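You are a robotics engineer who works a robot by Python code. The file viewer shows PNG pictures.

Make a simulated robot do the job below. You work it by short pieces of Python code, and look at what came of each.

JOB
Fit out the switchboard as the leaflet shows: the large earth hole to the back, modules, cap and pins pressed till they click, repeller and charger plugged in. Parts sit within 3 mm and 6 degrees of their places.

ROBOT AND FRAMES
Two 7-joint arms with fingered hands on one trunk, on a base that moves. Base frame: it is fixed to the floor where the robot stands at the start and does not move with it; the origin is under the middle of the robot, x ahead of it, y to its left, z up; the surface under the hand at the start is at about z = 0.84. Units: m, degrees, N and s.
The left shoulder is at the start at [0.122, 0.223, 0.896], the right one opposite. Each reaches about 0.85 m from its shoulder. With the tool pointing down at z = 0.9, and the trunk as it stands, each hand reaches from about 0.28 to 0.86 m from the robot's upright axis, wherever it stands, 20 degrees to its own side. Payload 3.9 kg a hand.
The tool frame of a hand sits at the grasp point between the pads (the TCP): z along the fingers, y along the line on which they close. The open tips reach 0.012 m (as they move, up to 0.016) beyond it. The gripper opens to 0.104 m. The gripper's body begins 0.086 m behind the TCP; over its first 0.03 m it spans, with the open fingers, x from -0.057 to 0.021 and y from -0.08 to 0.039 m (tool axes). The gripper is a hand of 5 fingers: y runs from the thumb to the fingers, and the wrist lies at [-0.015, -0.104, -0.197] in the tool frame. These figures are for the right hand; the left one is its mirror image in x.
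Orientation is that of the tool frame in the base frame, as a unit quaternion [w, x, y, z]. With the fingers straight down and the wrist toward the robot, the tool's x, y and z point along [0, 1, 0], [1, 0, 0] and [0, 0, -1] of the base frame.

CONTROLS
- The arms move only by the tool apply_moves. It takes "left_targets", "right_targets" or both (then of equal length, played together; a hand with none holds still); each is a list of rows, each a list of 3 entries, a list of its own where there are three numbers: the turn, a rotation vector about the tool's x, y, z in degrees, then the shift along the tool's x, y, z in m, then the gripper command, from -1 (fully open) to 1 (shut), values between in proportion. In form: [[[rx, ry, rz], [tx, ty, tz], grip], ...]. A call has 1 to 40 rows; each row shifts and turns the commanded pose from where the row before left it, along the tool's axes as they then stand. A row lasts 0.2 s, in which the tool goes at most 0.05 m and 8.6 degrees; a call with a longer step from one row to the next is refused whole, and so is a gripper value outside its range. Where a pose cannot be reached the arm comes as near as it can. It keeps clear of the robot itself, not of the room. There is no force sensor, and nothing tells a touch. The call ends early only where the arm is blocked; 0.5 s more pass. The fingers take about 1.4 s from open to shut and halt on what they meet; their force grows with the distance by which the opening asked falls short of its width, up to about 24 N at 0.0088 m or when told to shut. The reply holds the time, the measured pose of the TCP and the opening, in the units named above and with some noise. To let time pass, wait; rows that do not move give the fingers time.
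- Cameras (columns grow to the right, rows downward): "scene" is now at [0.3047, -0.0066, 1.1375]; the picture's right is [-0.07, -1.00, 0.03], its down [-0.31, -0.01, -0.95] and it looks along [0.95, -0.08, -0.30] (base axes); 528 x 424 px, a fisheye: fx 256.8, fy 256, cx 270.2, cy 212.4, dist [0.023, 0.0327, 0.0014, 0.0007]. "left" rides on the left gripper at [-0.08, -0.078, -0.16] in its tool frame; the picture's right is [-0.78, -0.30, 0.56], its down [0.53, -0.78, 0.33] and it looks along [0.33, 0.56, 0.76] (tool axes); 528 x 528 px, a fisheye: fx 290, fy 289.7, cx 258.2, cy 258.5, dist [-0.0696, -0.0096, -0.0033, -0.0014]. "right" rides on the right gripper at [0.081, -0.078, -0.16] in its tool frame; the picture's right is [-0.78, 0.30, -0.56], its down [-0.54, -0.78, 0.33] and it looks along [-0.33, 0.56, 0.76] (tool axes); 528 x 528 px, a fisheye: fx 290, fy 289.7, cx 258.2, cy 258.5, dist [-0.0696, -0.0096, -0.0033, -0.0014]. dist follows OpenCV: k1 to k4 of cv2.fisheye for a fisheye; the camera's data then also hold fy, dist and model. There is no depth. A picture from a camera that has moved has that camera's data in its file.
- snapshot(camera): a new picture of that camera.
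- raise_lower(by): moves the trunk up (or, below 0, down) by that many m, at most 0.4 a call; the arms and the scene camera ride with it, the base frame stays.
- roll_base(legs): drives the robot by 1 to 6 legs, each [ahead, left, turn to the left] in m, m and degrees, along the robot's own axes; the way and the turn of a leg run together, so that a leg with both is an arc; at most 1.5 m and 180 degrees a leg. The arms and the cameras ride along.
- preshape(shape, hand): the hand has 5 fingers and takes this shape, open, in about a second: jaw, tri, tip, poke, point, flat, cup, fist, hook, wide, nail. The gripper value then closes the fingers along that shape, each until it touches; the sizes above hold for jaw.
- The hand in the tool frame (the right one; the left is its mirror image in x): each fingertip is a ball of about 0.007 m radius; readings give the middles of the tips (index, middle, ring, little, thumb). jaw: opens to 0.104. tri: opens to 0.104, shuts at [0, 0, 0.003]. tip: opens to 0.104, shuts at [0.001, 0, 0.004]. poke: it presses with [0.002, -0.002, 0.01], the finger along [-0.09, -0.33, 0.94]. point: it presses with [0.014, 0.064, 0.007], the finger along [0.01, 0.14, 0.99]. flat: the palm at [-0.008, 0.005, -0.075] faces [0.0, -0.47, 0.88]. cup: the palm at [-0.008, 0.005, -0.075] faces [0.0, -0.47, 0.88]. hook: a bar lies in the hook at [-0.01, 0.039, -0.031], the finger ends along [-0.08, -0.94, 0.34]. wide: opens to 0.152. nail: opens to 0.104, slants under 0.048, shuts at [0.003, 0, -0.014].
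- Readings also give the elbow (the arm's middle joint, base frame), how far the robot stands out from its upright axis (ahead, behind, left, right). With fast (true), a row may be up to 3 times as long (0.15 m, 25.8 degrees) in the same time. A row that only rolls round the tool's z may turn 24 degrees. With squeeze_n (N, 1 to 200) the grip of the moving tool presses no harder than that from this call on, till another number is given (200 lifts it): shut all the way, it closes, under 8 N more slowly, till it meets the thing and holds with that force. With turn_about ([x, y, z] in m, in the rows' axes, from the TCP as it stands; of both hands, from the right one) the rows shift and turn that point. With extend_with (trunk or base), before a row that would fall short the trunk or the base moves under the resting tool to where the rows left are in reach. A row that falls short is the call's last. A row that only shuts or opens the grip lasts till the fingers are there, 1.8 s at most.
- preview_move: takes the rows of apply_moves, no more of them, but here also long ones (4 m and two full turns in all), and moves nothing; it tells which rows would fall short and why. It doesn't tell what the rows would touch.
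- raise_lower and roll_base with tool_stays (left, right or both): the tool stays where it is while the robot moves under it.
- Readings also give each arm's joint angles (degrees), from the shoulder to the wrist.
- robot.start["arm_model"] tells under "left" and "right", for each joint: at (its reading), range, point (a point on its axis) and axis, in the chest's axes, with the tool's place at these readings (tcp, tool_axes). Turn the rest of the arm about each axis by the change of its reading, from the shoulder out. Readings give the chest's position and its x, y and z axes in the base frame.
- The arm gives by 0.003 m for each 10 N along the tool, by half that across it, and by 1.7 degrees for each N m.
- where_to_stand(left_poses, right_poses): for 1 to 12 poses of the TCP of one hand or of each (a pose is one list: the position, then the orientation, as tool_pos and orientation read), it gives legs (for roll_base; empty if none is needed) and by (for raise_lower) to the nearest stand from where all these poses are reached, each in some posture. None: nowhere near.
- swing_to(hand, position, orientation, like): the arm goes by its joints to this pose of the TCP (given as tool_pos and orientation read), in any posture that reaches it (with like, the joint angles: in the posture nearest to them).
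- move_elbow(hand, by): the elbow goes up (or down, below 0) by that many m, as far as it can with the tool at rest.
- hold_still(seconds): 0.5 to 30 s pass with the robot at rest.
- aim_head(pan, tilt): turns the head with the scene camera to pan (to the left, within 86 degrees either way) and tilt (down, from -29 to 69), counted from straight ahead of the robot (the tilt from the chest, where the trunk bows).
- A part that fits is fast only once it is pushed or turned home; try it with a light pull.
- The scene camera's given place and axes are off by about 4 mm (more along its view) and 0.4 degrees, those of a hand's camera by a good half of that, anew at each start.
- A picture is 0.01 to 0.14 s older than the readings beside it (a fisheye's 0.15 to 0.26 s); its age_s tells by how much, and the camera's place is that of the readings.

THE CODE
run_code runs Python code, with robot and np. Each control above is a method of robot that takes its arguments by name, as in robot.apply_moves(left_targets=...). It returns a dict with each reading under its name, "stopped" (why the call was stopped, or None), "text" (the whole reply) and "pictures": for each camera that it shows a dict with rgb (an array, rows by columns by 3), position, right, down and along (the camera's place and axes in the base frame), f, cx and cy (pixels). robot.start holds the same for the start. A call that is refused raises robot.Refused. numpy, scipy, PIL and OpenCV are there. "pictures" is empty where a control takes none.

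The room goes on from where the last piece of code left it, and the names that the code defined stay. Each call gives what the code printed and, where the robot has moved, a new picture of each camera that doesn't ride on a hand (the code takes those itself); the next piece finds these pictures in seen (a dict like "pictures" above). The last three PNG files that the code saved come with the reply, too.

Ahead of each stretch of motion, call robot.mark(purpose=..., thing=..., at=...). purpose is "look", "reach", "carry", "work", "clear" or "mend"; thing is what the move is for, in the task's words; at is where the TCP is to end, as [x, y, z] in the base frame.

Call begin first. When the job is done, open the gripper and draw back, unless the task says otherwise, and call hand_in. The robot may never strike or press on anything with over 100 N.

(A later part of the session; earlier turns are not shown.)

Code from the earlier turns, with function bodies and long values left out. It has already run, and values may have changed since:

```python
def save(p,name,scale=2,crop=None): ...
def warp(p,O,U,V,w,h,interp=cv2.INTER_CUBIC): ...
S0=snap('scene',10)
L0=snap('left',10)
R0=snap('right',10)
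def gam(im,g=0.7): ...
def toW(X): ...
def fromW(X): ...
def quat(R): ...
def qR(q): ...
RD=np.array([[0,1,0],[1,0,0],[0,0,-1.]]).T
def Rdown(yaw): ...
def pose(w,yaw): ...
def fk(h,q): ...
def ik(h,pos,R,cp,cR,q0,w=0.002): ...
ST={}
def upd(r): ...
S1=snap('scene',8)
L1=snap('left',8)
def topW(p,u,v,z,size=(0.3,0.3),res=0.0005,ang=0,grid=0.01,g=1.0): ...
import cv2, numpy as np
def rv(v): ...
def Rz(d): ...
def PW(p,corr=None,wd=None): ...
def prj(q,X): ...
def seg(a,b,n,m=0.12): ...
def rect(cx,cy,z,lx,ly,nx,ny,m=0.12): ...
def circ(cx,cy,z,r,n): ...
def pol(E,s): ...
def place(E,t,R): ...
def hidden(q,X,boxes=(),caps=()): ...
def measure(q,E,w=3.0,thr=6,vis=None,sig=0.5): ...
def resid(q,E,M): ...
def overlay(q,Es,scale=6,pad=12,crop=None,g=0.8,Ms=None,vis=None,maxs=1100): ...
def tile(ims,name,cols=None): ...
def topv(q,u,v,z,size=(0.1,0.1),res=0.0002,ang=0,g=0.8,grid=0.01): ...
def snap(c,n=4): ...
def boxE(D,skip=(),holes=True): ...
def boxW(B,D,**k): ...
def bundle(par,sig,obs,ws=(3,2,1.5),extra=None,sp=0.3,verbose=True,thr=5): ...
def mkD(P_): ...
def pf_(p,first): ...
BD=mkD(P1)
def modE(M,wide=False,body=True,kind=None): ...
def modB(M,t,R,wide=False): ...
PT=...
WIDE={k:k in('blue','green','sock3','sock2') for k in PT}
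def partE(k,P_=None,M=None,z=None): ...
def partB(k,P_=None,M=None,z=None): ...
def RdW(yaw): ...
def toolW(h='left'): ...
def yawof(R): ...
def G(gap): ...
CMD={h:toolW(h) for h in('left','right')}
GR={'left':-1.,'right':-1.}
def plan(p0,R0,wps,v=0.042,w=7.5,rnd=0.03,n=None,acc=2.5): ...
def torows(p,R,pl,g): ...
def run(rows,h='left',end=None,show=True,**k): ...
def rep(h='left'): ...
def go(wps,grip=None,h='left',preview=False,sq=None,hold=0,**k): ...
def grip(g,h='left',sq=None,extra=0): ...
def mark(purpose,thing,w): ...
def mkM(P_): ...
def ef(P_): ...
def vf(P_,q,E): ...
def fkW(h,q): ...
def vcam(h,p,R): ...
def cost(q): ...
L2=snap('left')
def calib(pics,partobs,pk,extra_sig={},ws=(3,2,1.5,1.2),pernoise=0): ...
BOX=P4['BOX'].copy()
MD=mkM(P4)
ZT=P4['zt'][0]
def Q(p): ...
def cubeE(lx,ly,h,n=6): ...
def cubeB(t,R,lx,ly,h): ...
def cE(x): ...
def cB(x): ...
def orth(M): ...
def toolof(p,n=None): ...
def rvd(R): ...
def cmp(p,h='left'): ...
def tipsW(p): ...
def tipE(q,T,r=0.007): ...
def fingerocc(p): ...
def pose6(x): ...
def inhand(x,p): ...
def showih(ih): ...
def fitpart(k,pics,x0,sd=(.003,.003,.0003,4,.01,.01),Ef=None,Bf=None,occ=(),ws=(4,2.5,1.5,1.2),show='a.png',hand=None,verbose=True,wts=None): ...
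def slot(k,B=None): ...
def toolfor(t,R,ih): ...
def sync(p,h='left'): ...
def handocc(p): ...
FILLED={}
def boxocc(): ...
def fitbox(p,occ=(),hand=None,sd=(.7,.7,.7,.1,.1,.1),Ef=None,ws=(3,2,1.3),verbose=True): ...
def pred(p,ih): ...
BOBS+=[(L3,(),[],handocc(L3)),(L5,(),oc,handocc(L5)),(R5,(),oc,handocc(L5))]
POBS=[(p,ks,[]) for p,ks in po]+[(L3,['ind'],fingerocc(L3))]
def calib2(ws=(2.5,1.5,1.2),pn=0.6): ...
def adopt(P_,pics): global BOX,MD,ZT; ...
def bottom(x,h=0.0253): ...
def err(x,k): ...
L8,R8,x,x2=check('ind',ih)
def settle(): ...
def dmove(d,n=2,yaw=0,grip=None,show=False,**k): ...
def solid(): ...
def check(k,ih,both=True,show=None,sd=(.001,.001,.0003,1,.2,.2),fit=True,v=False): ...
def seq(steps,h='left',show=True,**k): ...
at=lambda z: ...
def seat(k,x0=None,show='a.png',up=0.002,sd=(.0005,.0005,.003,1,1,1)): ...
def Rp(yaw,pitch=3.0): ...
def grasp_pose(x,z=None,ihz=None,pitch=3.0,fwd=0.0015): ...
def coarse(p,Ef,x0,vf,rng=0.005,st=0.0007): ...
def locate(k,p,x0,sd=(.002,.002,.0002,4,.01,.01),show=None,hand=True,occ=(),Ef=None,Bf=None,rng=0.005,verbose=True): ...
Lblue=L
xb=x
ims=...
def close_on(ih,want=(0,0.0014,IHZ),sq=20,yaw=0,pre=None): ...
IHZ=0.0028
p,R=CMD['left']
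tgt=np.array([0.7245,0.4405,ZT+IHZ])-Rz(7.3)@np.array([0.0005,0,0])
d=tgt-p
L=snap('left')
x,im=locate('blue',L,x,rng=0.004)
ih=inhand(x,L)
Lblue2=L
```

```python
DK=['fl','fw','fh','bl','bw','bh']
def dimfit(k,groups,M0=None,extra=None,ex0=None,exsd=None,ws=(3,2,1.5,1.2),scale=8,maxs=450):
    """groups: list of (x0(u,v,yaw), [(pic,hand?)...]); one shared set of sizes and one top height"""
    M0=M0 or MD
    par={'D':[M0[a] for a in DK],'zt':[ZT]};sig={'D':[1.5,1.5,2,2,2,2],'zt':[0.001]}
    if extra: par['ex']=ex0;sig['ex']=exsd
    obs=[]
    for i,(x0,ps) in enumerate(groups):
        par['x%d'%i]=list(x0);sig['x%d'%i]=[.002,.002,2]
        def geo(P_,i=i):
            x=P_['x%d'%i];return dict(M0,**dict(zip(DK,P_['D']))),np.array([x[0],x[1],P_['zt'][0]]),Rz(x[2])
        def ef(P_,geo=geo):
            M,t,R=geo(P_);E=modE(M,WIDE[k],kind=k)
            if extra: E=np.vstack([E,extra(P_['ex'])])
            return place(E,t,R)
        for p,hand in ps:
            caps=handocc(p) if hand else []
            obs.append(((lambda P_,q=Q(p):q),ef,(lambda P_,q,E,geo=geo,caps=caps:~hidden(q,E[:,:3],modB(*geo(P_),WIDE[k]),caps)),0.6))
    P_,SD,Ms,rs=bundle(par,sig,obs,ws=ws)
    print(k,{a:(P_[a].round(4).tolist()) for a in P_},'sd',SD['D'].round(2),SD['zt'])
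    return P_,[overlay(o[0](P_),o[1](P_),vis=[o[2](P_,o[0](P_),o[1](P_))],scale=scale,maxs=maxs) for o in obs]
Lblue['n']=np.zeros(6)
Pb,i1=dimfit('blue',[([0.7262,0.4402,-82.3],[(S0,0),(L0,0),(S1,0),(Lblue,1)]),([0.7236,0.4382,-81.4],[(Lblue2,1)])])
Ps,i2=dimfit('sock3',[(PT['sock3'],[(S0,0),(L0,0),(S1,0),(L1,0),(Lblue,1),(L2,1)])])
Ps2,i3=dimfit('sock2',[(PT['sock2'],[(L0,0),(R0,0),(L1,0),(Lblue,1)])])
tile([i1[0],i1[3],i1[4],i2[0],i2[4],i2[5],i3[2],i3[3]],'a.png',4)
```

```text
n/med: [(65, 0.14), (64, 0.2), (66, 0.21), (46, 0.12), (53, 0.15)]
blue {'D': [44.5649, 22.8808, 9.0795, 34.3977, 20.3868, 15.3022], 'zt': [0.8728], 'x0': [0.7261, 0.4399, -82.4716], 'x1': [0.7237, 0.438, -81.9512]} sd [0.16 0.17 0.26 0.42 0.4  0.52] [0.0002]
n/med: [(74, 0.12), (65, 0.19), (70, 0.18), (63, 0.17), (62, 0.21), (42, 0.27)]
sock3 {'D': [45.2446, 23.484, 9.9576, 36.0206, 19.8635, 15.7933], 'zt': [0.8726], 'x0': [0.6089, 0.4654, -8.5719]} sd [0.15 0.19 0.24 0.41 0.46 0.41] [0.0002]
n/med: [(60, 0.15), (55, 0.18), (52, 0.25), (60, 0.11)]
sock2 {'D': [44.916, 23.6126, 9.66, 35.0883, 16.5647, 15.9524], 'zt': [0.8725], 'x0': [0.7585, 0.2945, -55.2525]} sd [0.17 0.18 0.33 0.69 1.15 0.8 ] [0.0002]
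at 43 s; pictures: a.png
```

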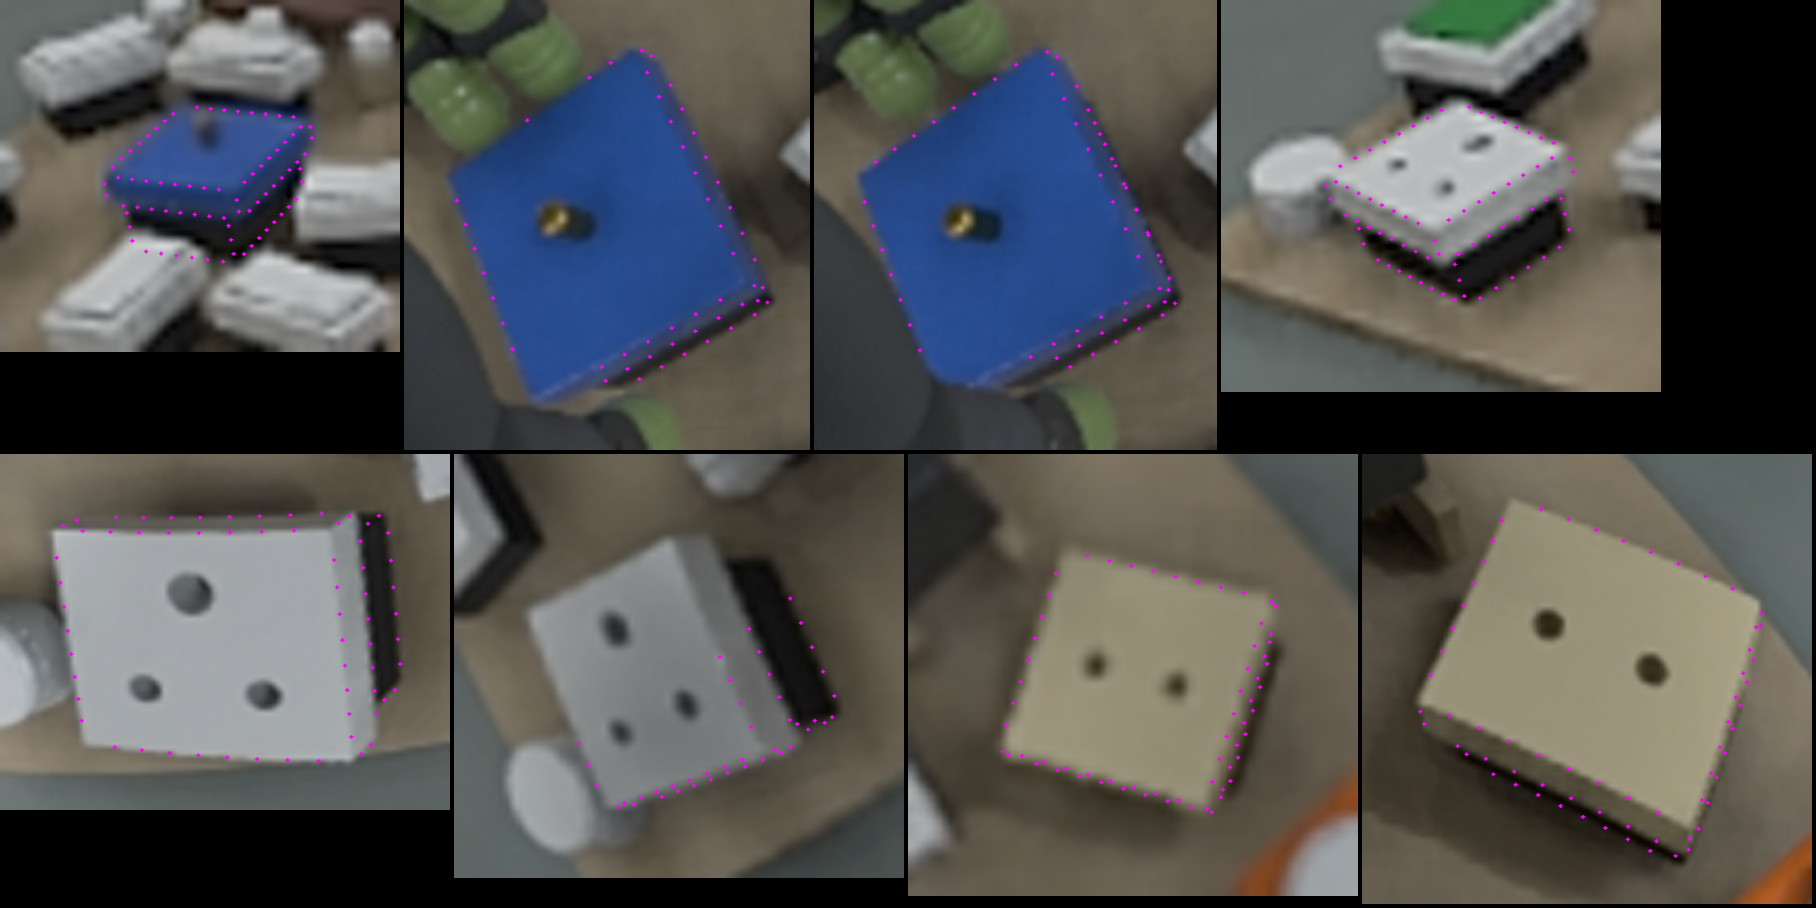

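```python
MDS={k:dict(MD,bl=35.3,bw=20,bh=16.3) for k in PT}
MDS['blue']=dict(MD,fl=44.56,fw=22.9,fh=9.1,bl=35,bw=20,bh=16.3)
for k in('sock2','sock3'): MDS[k]=dict(MD,fl=45.1,fw=23.5,fh=10,bl=35.3,bw=20,bh=16)
HOME={k:0.0095 for k in PT};HOME.update(sock2=0.010,sock3=0.010)
TOPZ={k:ZT for k in PT};TOPZ.update(sock2=ZT+0.0002,sock3=ZT+0.0002)
EF={};
def Eof(k): return EF[k]() if k in EF else modE(MDS[k],WIDE[k],kind=k)
def Bof(k): return lambda t,R:modB(MDS[k],t,R,WIDE[k])
def loc(k,p,x0,**kw): return locate(k,p,x0,Ef=lambda:Eof(k),Bf=Bof(k),**kw)
def err(x,k,s=None,yaw=None):
    s=slot(SLOT.get(k,k));b=bottom(x,HOME[k]+0.016);e=b-s;dy=(x[3]-BOX[3]+90)%180-90
    print('  %s bottom off slot mm'%k,np.round(e*1e3,2),'yaw %.2f tilt %.2f %.2f'%(dy,x[4],x[5]),'| above home %.2f'%((x[2]-BOX[2]-HOME[k])*1e3));return e,dy
SLOT={}
mark('reach','regulator module',CMD['left'][0])
grip(1.0,sq=20);settle();rep();print(ST['left_fingertips'])
L=snap('left');cmp(L)
x,im=loc('blue',L,[0.7245,0.438,ZT,-82,0,0],rng=0.003);ih=inhand(x,L);showih(ih);Lg=L
tile(im,'a.png')
```

```text
t 44.1 left at [0.7243 0.4378 0.8754] yaw 6.9 | off cmd mm [ 0.3 -3.7 -0.2] deg [ 0.03 -0.02 -0.03] gap 0.0396
t 44.6 left at [0.7243 0.4378 0.8754] yaw 6.9 | off cmd mm [ 0.3 -3.7 -0.2] deg [ 0.03 -0.02 -0.03] gap 0.0389
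[[-0.0074, 0.0268, 0.0048], [0.0092, 0.0259, 0.004], [0.0237, -0.0056, -0.0642], [0.0361, -0.0069, -0.0683], [-0.0003, -0.0309, 0.0034]]
  cam-derived tool [0.7243 0.438  0.8748] off cmd mm [ 0.26 -3.49 -0.88] deg [-0.07 -0.13 -0.05]
n/med: [(39, 0.24)]
blue fit [  0.7216   0.4378   0.8728 -82.2145   0.       0.0001] sd [0.0002 0.0001 0.0002 0.4342 0.01   0.01  ]
  in hand mm [ 0.03 -2.52  2.1 ] rot deg [-3.13  2.15 89.06]
at 45 s; pictures: scene, a.png
```

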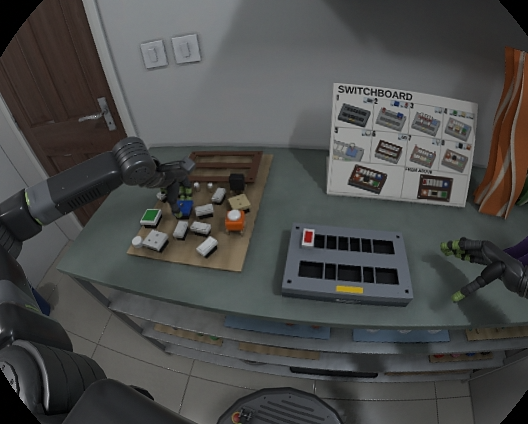

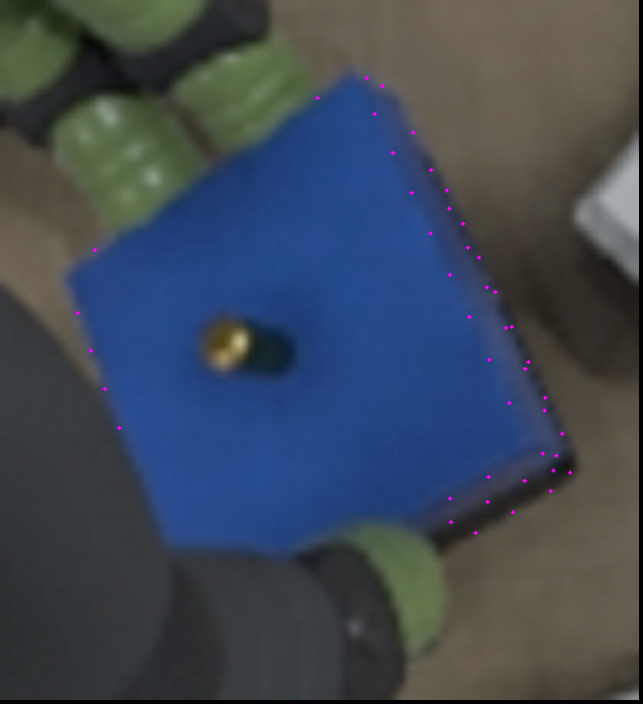

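```python
x2,im=fitpart('blue',[Lg],x,sd=(.002,.002,.001,3,3,3),Ef=lambda:Eof('blue'),Bf=Bof('blue'),hand=Lg,show=None,ws=(2.5,1.5,1.2));showih(inhand(x2,Lg))
def check(k,ih,both=True,show=None,sd=(.001,.001,.0005,1,.3,.3),fit=True,v=False,ws=(2.5,1.5,1.2)):
    L=snap('left');Rr=snap('right') if both else None
    x=pred(L,ih);oc=Bof(k)(*pose6(x));fitbox(L,oc,L,verbose=v)
    if both: fitbox(Rr,oc,L,verbose=v)
    cmp(L);x=pred(L,ih);err(x,k)
    if fit:
        x2,_=fitpart(k,[L,Rr] if both else [L],x,sd=sd,Ef=lambda:Eof(k),Bf=Bof(k),hand=L,show=show,verbose=False,occ=boxocc()+solid(),ws=ws);err(x2,k)
    else: x2=x
    return L,Rr,x,x2
sync(Lg)
tp,tR=toolfor(slot('blue')+[0,0,HOME['blue']+0.016+0.004],Rz(BOX[3]-180),ih);print(tp,yawof(tR))
assert abs(yawof(tR)+90)<5
p,R=CMD['left']
mark('carry','regulator module',tp)
Rm=Rp(-45)
wps=[(p+[0,0,0.075],R),(np.array([0.68,0.2,0.955]),Rm),(tp+[0,0.005,0.03],tR),(tp,tR)]
print(go(wps,preview=True,v=0.038)[:200])
go(wps,v=0.038,rnd=0.03);settle();rep()
L,Rr,x,x2=check('blue',ih,show='a.png',v=True,sd=(.001,.001,.001,1,1.5,1.5))
save(L,'l.png',2);save(Rr,'r.png',2)
```

```text
n/med: [(40, 0.19)]
blue fit [  0.722    0.4381   0.8719 -81.236    1.7573   1.4595] sd [0.0002 0.0003 0.0006 0.3721 0.4531 0.6271]
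  in hand mm [ 0.32 -2.08  2.94] rot deg [-0.68  2.69 88.05]
[ 0.6529 -0.0506  0.9107] -90.84999854826023
every row is in reach
left fingertips at the last pose, as now bent (base frame): [[0.601, -0.245, 0.905], [0.617, -0.249, 0.905], [0.639, -0.226, 0.975], [0.65, -0.229, 0.98], [0.625, -0.192, 0.909]]
t 49.5 left at [ 0.654  -0.0477  0.9096] yaw -91.1 | off cmd mm [ 1.1  2.9 -1.1] deg [-0.29  0.12 -0.2 ] gap 0.0385
t 50.0 left at [ 0.6549 -0.0482  0.9102] yaw -90.9 | off cmd mm [ 2.   2.3 -0.5] deg [-0.29  0.12 -0.09] gap 0.0385
  box in left n [-0.06 -0.33  0.25  0.04 -0.06 -0.1 ] pts 258 med 0.29
  box in right n [-0.09  0.72  0.43 -0.12  0.02 -0.06] pts 290 med 0.28
  cam-derived tool [ 0.6548 -0.0483  0.91  ] off cmd mm [ 1.87  2.23 -0.67] deg [-0.25  0.24 -0.07]
  blue bottom off slot mm [1.76 2.11 3.32] yaw -0.07 tilt -0.25 0.24 | above home 19.32
  blue bottom off slot mm [1.86 2.32 3.32] yaw 0.31 tilt 0.40 -0.53 | above home 19.32
at 50 s; pictures: scene, a.png, l.png, r.png
```

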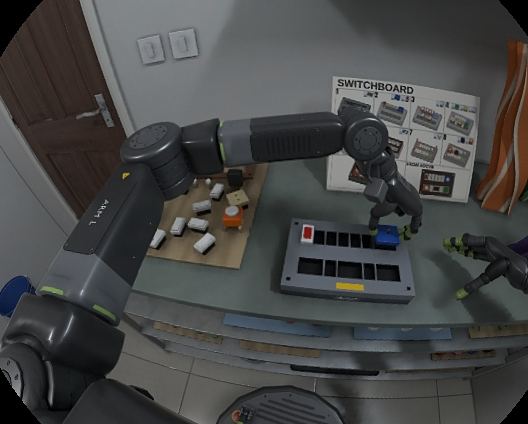

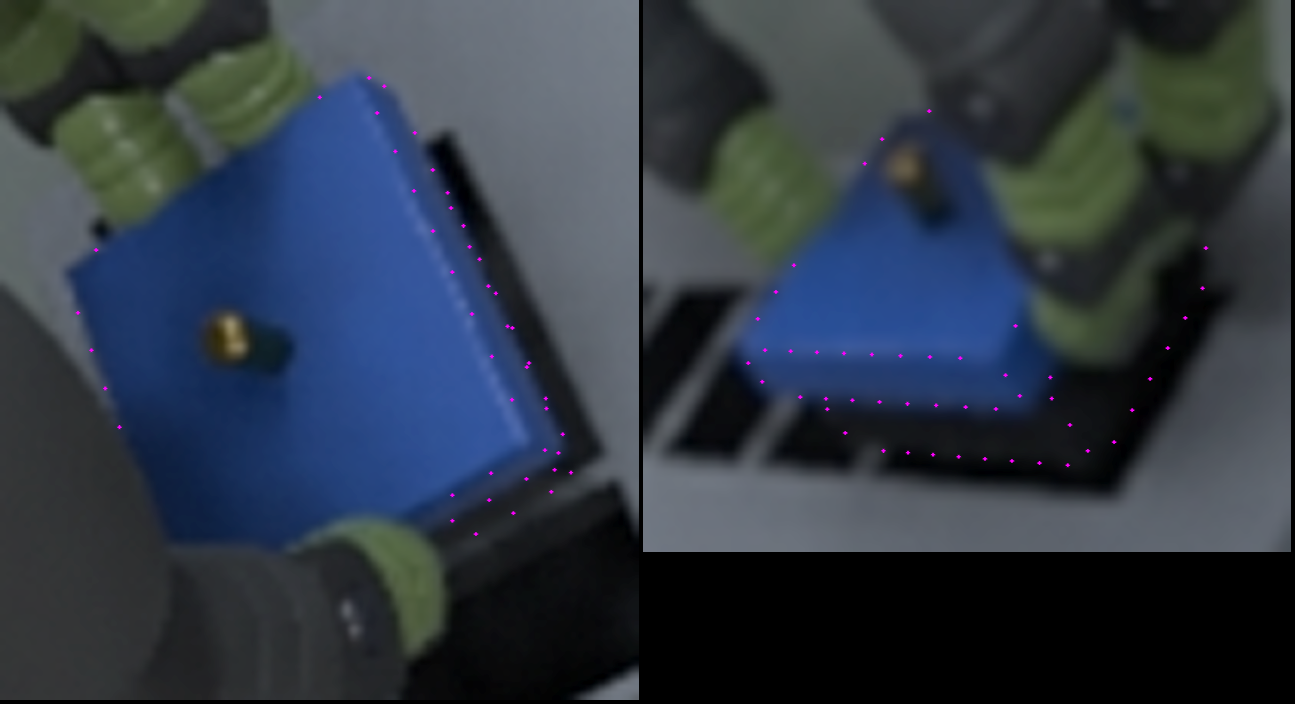

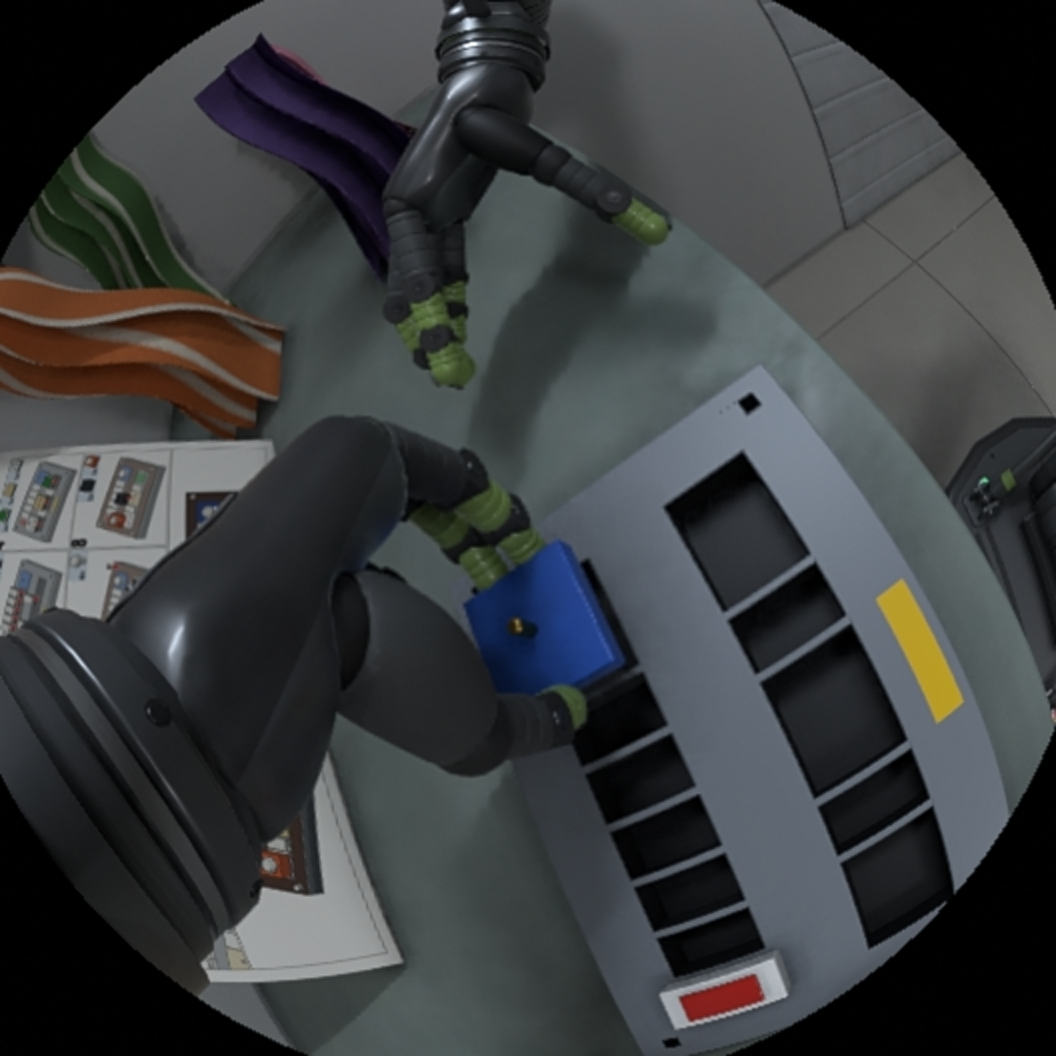

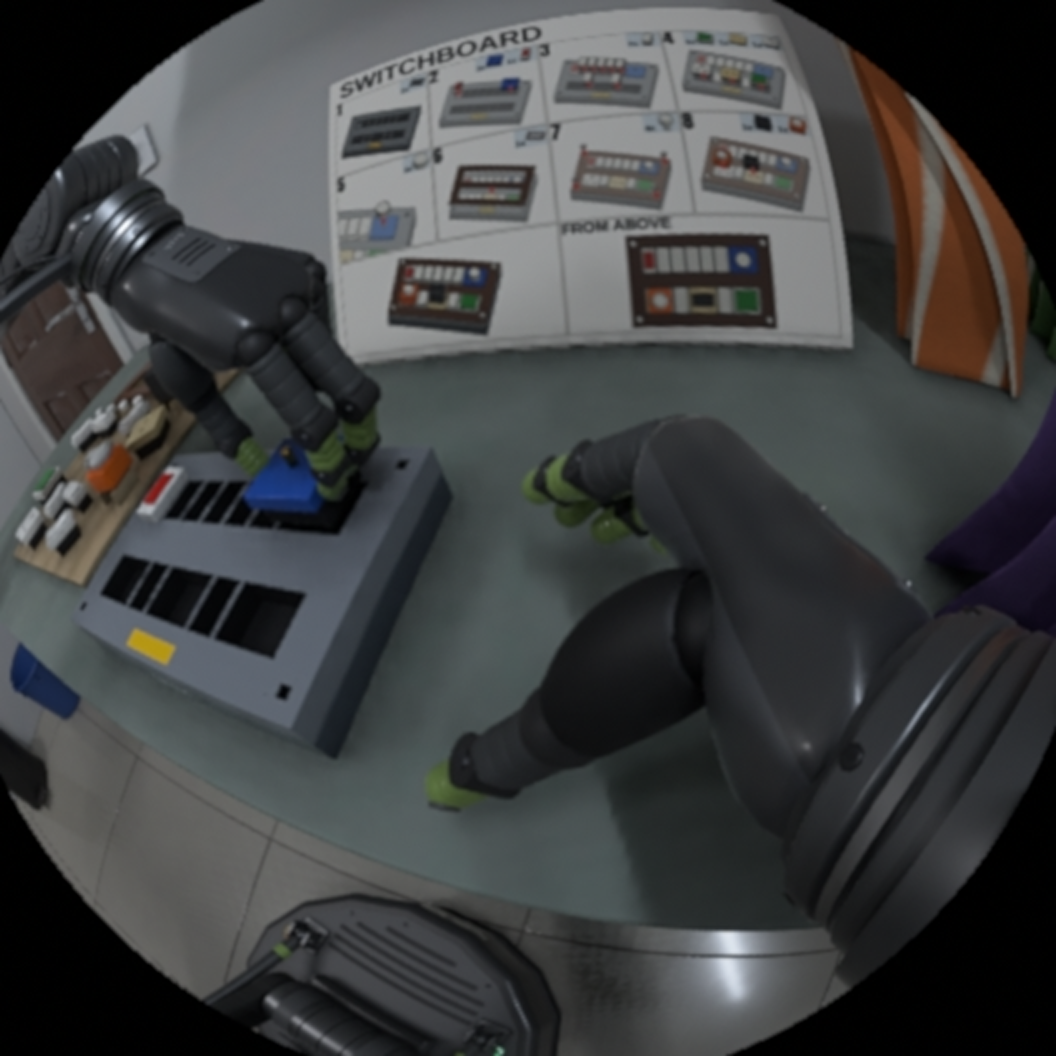

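```python
ocb=Bof('blue')(*pose6(x))
BOBS.append((L,('ind',),ocb+boxocc(),handocc(L)))
BOBS.append((L8,(),modB(MD,*pose6(pred(L8,(np.array([-1,2.04,1.69])*1e-3,RD.T)))),handocc(L8)))
POBS[:]=[(p,[k for k in ks if k not in('blue','green')],c) for p,ks,c in POBS]+[(Lblue,['sock3','swE'],handocc(Lblue))]
MDk=dict(MD);PTk={k:list(v) for k,v in PT.items()};ZT_old=ZT
P6,obs,pics6=calib2()
```

```text
n/med: [(362, 0.12), (190, 0.1), (354, 0.28), (343, 0.12), (234, 0.06), (348, 0.21), (356, 0.12), (296, 0.09), (353, 0.34), (201, 0.09), (312, 0.13), (334, 0.37), (258, 0.14), (312, 0.13), (297, 0.15), (292, 0.18), (300, 0.25), (286, 0.15), (265, 0.12), (133, 0.17), (135, 0.15), (68, 0.21), (99, 0.16)]
BOX [ 0.6171  0.0272  0.8793 -0.0062] [0.0004 0.0004 0.0007 0.0754]
BDv [  3.0959  36.5716   6.7107 -72.016   12.2277  50.2428] [0.0717 0.0583 0.1813 0.0748 0.1315 0.2573]
blur [0.3699] [0.0465]
MD [45.018  23.4159  9.3887 35.3835 20.1193 15.6217  1.1892 29.8773 15.5848] [0.1364 0.1305 0.2016 0.2902 0.3027 0.3105 0.2458 0.3227 0.2371]
zt [0.8729] [0.0008]
scene [ 4.8002  0.9452 -0.9829 -0.2603 -0.437   0.3284] [0.8153 0.9309 0.6976 0.0939 0.0925 0.075 ]
left [1.071  1.1532 0.3652 0.2904 0.033  0.1805] [0.5373 0.4871 0.65   0.0648 0.0644 0.0663]
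right [-0.9663  0.0526 -1.1217  0.02    0.0637 -0.0796] [0.5815 0.7222 0.832  0.0812 0.0825 0.0781]
od [-0.92   -0.5473  0.0364] [0.5706 0.8585 0.0698]
ind [  0.6137   0.2694 -16.6194] [0.0005 0.0004 0.3177]
sock2 [  0.7584   0.2943 -55.7344] [0.0006 0.0005 0.5827]
sock3 [ 0.6092  0.4648 -8.752 ] [0.0006 0.0005 0.3026]
swE [0.6518 0.413  4.417 ] [0.0006 0.0005 0.476 ]
swG [  0.6142   0.3294 -26.5659] [0.0005 0.0005 0.7325]
n0 [-0.075   0.0533  0.1184 -0.0558 -0.0482  0.004 ] 
n1 [ 0.4078  0.1809  0.2999 -0.0202  0.0528  0.0593] 
n2 [-0.0973  0.0431  0.0252 -0.023   0.0102 -0.0338] 
n3 [ 0.2459 -0.2396 -0.1421  0.065   0.0231  0.0378] 
n4 [-0.3773  0.2586  0.2537 -0.0102 -0.0625  0.0474] 
n5 [ 0.3487 -0.4689 -0.2652  0.0814  0.0106  0.0304] 
n6 [ 0.0211  0.2241  0.0096 -0.0326 -0.0142 -0.0123] 
n7 [-0.307   0.036  -0.1295  0.0579  0.0126 -0.0326] 
n8 [ 0.0062  0.3102 -0.0055 -0.0369 -0.0067 -0.0046] 
n9 [-0.5905 -0.3388 -0.7024  0.0333  0.0089 -0.0111] 
n10 [ 0.3715  0.4774  0.0339 -0.0346  0.011   0.0317] 
n11 [-0.4123  0.1239  0.1809 -0.0174 -0.0013 -0.0081] 
n12 [-0.141  -0.1377 -0.0159  0.0084 -0.046  -0.0581] 
n13 [ 0.4925 -0.4046  0.4895  0.0388  0.0047  0.0117] 
n14 [ 0.3154  0.1126 -0.208  -0.0145  0.0252 -0.0117]
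at 50 s; pictures: none, as the robot has not moved
```

```python
adopt(P6,pics6);BD['wall']=3.35;MD=MDk
TOPZ={k:ZT for k in PT};TOPZ.update(sock2=ZT+0.0002,sock3=ZT+0.0002)
FILLED['ind']=modB(MD,slot('ind')+[0,0,0.0095],Rz(BOX[3]))[:1]
xg,_=loc('blue',Lg,[0.7216,0.4378,ZT,-82,0,0],rng=0.001);ih=inhand(xg,Lg);showih(ih)
L,Rr,x,x2=check('blue',ih,sd=(.001,.001,.001,1,1.,1.))
ih=inhand(x2,L);showih(ih)
e,dy=err(x2,'blue')
dmove([-e[0],-e[1],0.0012-e[2]],2,yaw=-dy);settle();rep()
L,Rr,x,x2=check('blue',ih,show='a.png')
```

```text
n/med: [(40, 0.3)]
blue fit [  0.7218   0.4375   0.8729 -81.3452  -0.0001   0.0001] sd [0.0002 0.0001 0.0002 0.4216 0.01   0.01  ]
  in hand mm [-0.25 -2.41  2.01] rot deg [-3.14  2.13 88.19]
  cam-derived tool [ 0.6549 -0.048   0.9102] off cmd mm [ 1.99  2.62 -0.48] deg [-0.21  0.22 -0.08]
  blue bottom off slot mm [1.51 2.31 3.57] yaw 0.83 tilt -0.21 0.22 | above home 19.57
  blue bottom off slot mm [1.8  2.27 3.32] yaw 0.60 tilt 0.59 -0.39 | above home 19.32
  in hand mm [-0.22 -2.    2.24] rot deg [-2.04  1.98 88.43]
  blue bottom off slot mm [1.8  2.27 3.32] yaw 0.60 tilt 0.59 -0.39 | above home 19.32
t 51.4 left at [ 0.6515 -0.0515  0.9074] yaw -91.4 | off cmd mm [ 0.4  1.4 -1.2] deg [-0.12 -0.31  0.05] gap 0.0385
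  cam-derived tool [ 0.6525 -0.0509  0.9076] off cmd mm [ 1.36  1.98 -0.96] deg [-0.11 -0.3   0.03]
  blue bottom off slot mm [-0.36 -0.6   0.73] yaw 0.11 tilt 0.68 -0.92 | above home 16.72
  blue bottom off slot mm [ 0.2  -0.56  0.56] yaw -0.82 tilt 0.75 -0.83 | above home 16.56
at 51 s; pictures: scene, a.png
```

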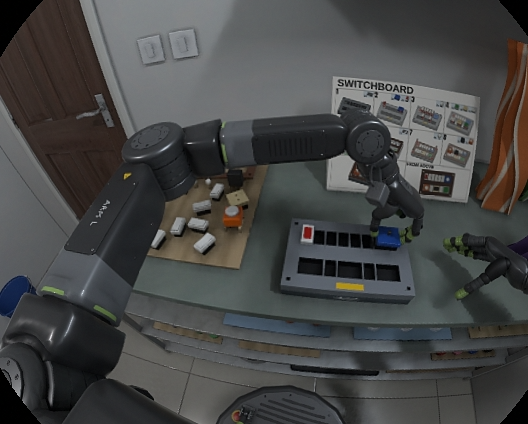

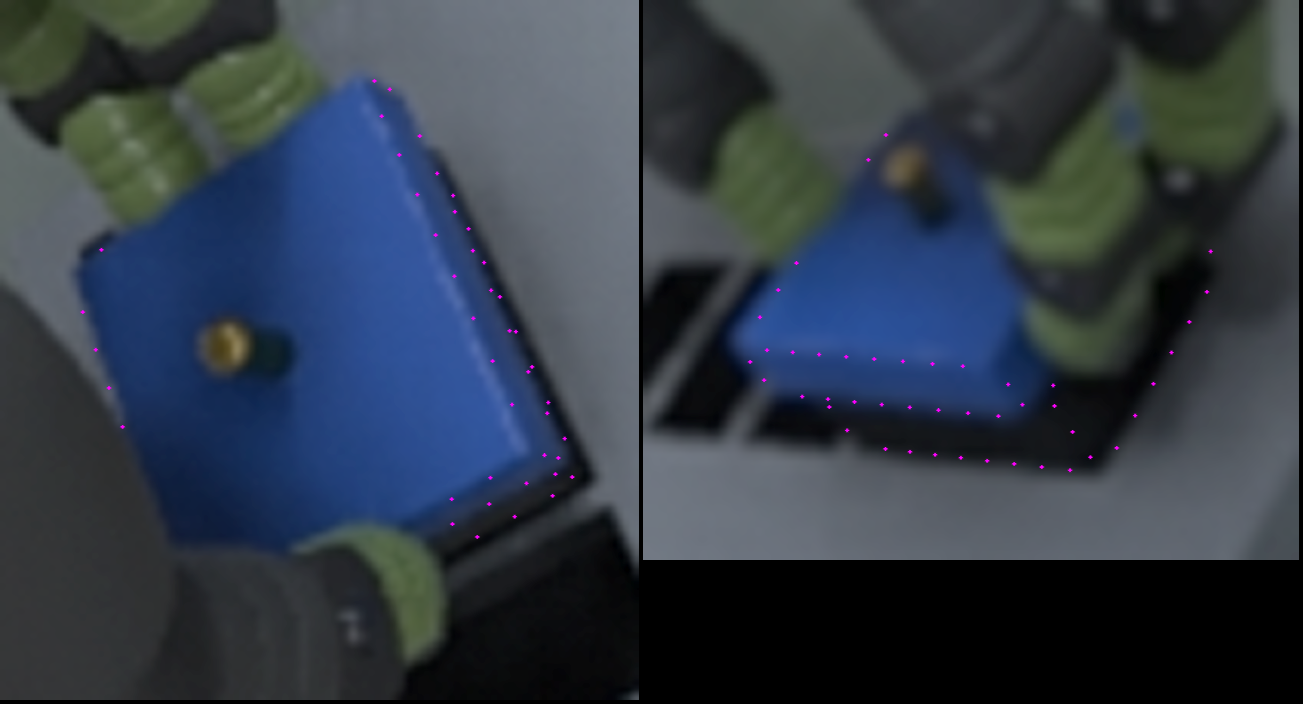

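```python
mark('work','regulator module',slot('blue')+[0,0,0.012])
dmove([0,0.0003,-0.007],3);settle();rep()
L,Rr,x,x2=check('blue',ih,sd=(.001,.001,.001,1,1,1))
if x2[2]-BOX[2]-HOME['blue']<0.012:
    dmove([0,0,-0.0105],4);settle();rep()
    L,Rr,x,x2=check('blue',ih,show='a.png',sd=(.001,.001,.002,1,1,1),ws=(3.5,2.5,1.5,1.2))
```

```text
t 52.9 left at [ 0.6526 -0.0501  0.9007] yaw -91.4 | off cmd mm [ 1.5  2.4 -0.9] deg [-0.11 -0.42  0.04] gap 0.0387
  cam-derived tool [ 0.653  -0.0504  0.9013] off cmd mm [ 1.83  2.19 -0.31] deg [-0.12 -0.29  0.07]
  blue bottom off slot mm [ 0.1  -0.09 -5.62] yaw 0.15 tilt 0.68 -0.91 | above home 10.38
  blue bottom off slot mm [ 0.05  0.27 -5.59] yaw -0.29 tilt 0.80 -0.37 | above home 10.41
t 54.4 left at [ 0.6526 -0.0515  0.8942] yaw -91.4 | off cmd mm [1.5 1.1 3.1] deg [-0.46 -0.35  0.04] gap 0.0387
  cam-derived tool [ 0.6531 -0.0503  0.8933] off cmd mm [1.94 2.25 2.25] deg [-0.37 -0.31  0.07]
  blue bottom off slot mm [  0.22  -0.15 -13.57] yaw 0.15 tilt 0.42 -0.93 | above home 2.42
  blue bottom off slot mm [  0.09   0.16 -13.31] yaw 0.06 tilt 0.98 -0.83 | above home 2.69
at 54 s; pictures: scene, a.png
```

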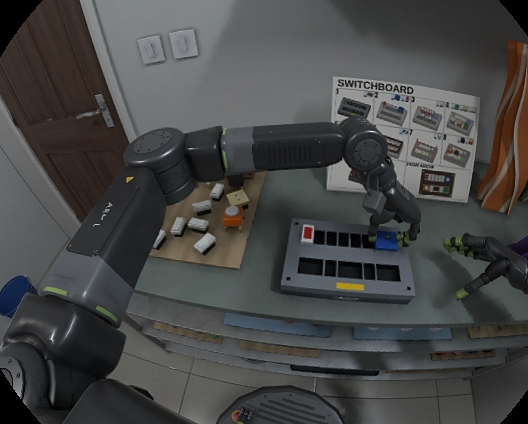

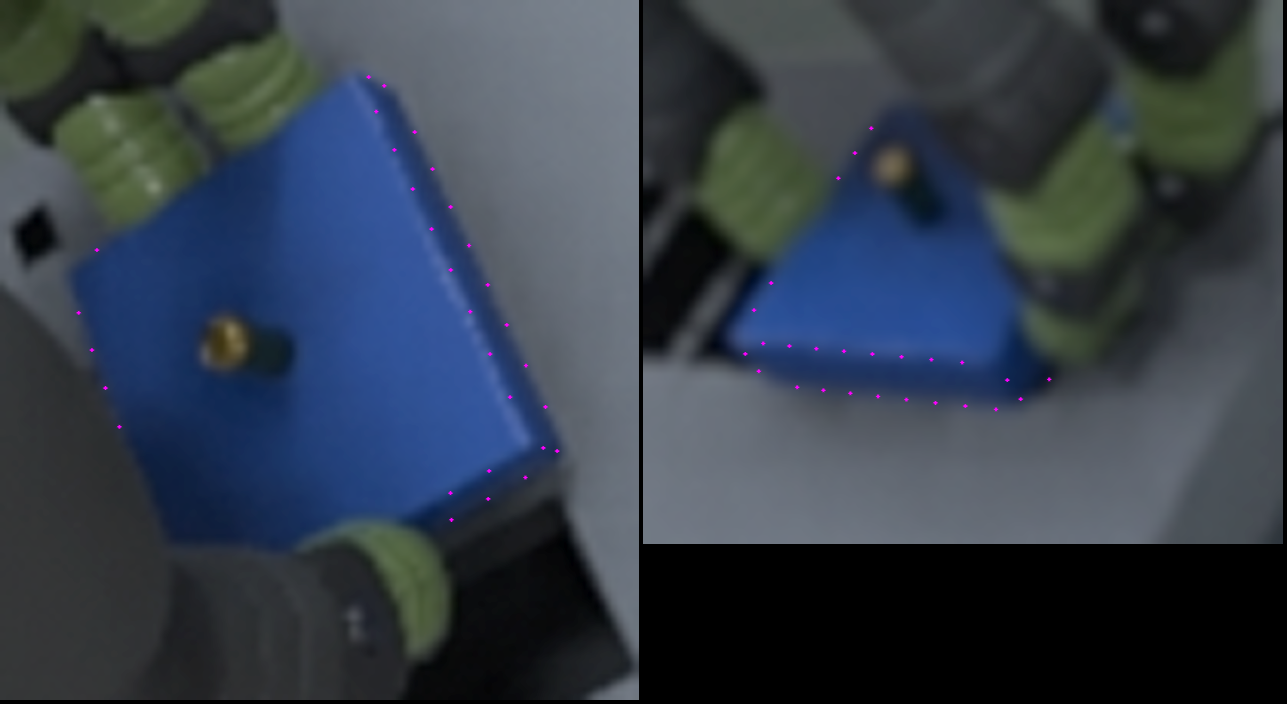

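```python
dmove([0,0,-0.0035],2);settle();rep()
L,Rr,x,x2=check('blue',ih,show='a.png',sd=(.001,.001,.002,1,1,1),ws=(3.5,2.5,1.5,1.2));print(ST['left_fingertips'])
```

```text
t 55.5 left at [ 0.6527 -0.0514  0.892 ] yaw -91.3 | off cmd mm [1.5 1.2 4.4] deg [-0.7  -0.27  0.16] gap 0.0389
  cam-derived tool [ 0.6528 -0.051   0.893 ] off cmd mm [1.71 1.52 5.37] deg [-0.71 -0.28  0.11]
  blue bottom off slot mm [ -0.03  -1.05 -13.97] yaw 0.20 tilt 0.09 -0.89 | above home 2.03
  blue bottom off slot mm [  0.1   -0.38 -13.81] yaw 0.14 tilt 0.31 -0.79 | above home 2.18
[[-0.009, 0.026, 0.0038], [0.0092, 0.0259, 0.004], [0.0249, -0.0038, -0.0642], [0.0362, -0.0062, -0.0709], [0.0004, -0.0324, 0.0025]]
at 56 s; pictures: scene, a.png
```

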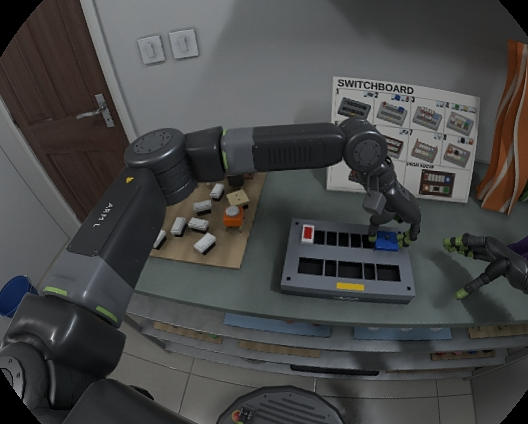

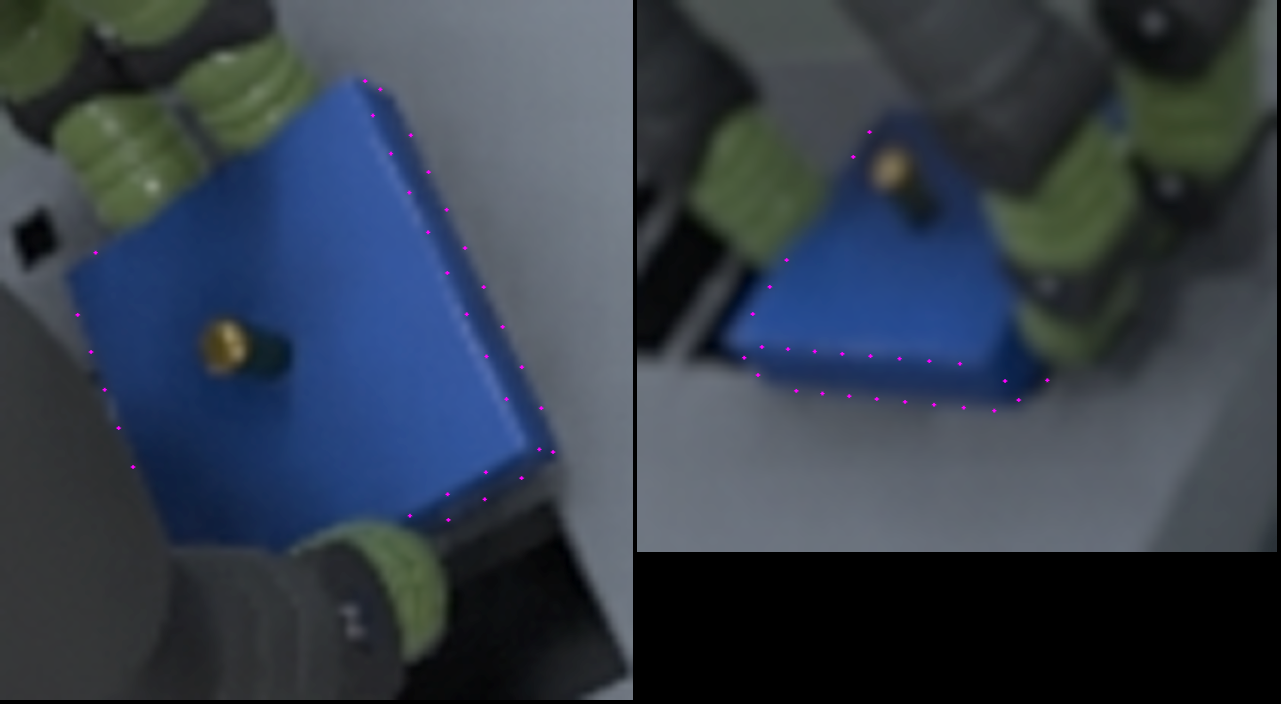

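```python
p,R=CMD['left'];off=np.array([0.0017,0.0018,-0.0007])
R1_=Rp(yawof(R),1.5)
seq([(p+[0,0,0.005],None,1),(None,G(0.054),1),([p[0],p[1],0.8962-off[2]],None,2,R1_)],show=False);settle();rep()
def seat(k,x0=None,show='a.png',up=0.002,sd=(.0005,.0005,.003,1,1,1),flip=0):
    L=snap('left');Rr=snap('right');x=np.r_[slot(SLOT.get(k,k))+[0,0,HOME[k]+up],BOX[3]+flip,0,0] if x0 is None else x0
    oc=Bof(k)(*pose6(x));fitbox(L,oc,L,verbose=False);fitbox(Rr,oc,L,verbose=False);cmp(L)
    x2,_=fitpart(k,[L,Rr],x,sd=sd,Ef=lambda:Eof(k),Bf=Bof(k),hand=L,show=show,verbose=False,occ=boxocc()+solid(),ws=(3.5,2.5,1.5,1.2));err(x2,k)
    return L,Rr,x2
L,Rr,x=seat('blue',up=0.001);showih(inhand(x,L))
```

```text
t 58.1 left at [ 0.6509 -0.0492  0.8977] yaw -91.5 | off cmd mm [-0.2  3.3  0.8] deg [-0.21 -0.15 -0.08] gap 0.0545
  cam-derived tool [ 0.6526 -0.0506  0.8973] off cmd mm [1.46 1.95 0.37] deg [-0.18 -0.14 -0.04]
  blue bottom off slot mm [ -0.06   0.29 -14.53] yaw -0.21 tilt 0.57 -0.40 | above home 1.47
  in hand mm [ 0.21 -2.64  7.08] rot deg [ -0.78  -0.4  -91.27]
at 58 s; pictures: scene, a.png
```

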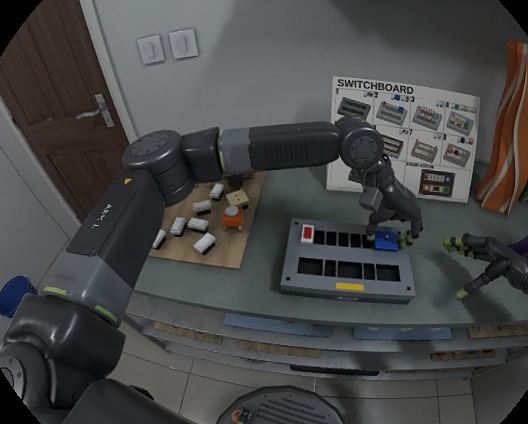

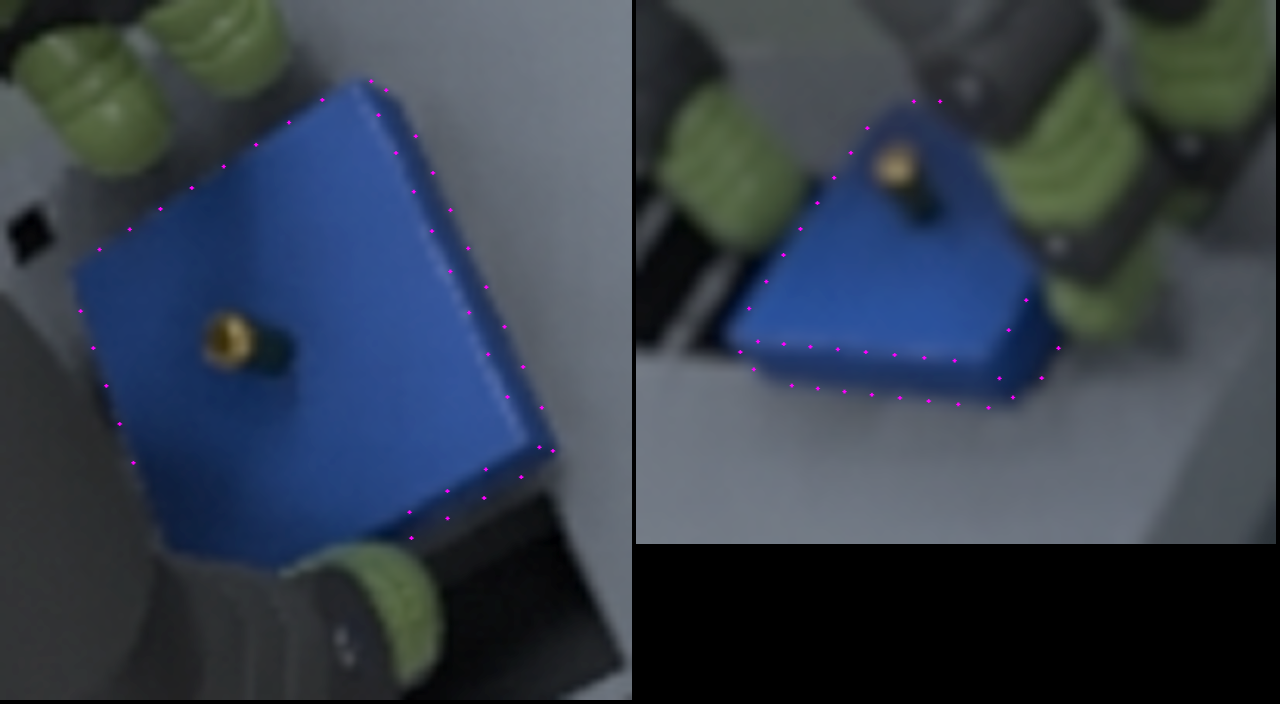

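```python
p,R=CMD['left']
seq([(p+[0,0.001,-0.0005],G(0.05),1),(None,1.0,1),(p+[0,0.001,-0.0075],None,3)],show=False,squeeze_n=22);settle();rep();print(ST['left_fingertips'])
L,Rr,x=seat('blue',up=0.0005);showih(inhand(x,L))
```

```text
t 60.5 left at [ 0.6511 -0.0516  0.894 ] yaw -91.4 | off cmd mm [-0.1 -0.   4.6] deg [ 0.26 -0.21  0.04] gap 0.0389
[[-0.0091, 0.0257, 0.0036], [0.0091, 0.0255, 0.0041], [0.0248, -0.006, -0.0658], [0.0358, -0.0066, -0.0704], [-0.0001, -0.0305, 0.0026]]
  cam-derived tool [ 0.6519 -0.0505  0.8944] off cmd mm [0.77 1.02 5.01] deg [ 0.18 -0.25  0.08]
  blue bottom off slot mm [  0.16  -0.07 -15.76] yaw -0.10 tilt 0.12 -0.32 | above home 0.24
  in hand mm [ 1.16 -2.44  5.46] rot deg [ -1.27  -1.19 -91.26]
at 61 s; pictures: scene, a.png
```

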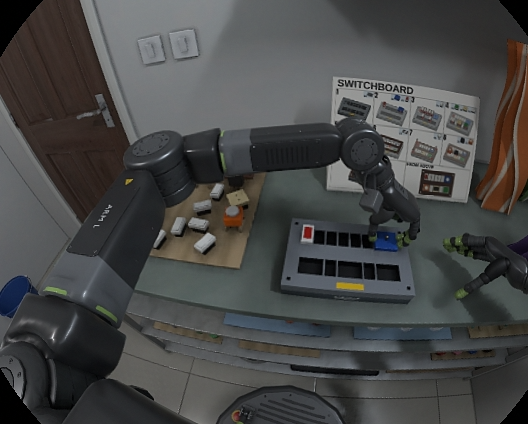

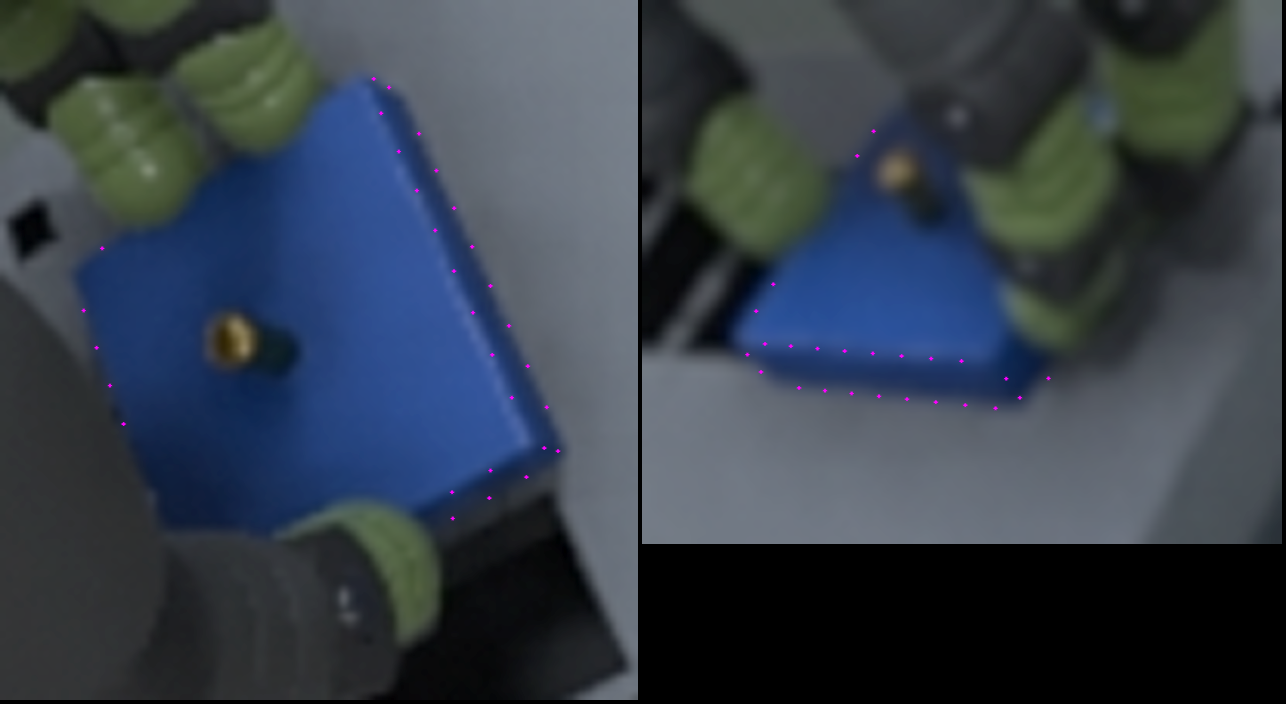

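```python
dmove([0,0,0.008],3);settle();rep();print(ST['left_fingertips'])
L,Rr,x=seat('blue',up=0.0005);showih(inhand(x,L))
```

```text
t 62.2 left at [ 0.6523 -0.0504  0.8992] yaw -91.2 | off cmd mm [1.2 1.1 1.8] deg [-0.65 -0.32  0.26] gap 0.0309
[[-0.0092, 0.0215, 0.0028], [0.0085, 0.0233, 0.0026], [0.0252, -0.0038, -0.0651], [0.0374, -0.0056, -0.0708], [-0.0005, -0.0238, 0.0025]]
  cam-derived tool [ 0.6524 -0.0512  0.8992] off cmd mm [1.27 0.33 1.79] deg [-0.63 -0.18  0.27]
  blue bottom off slot mm [  0.04   0.16 -15.26] yaw -0.25 tilt 0.48 -0.43 | above home 0.73
  in hand mm [ 0.48 -3.19  9.72] rot deg [ -0.49  -0.13 -90.92]
at 62 s; pictures: scene, a.png
```

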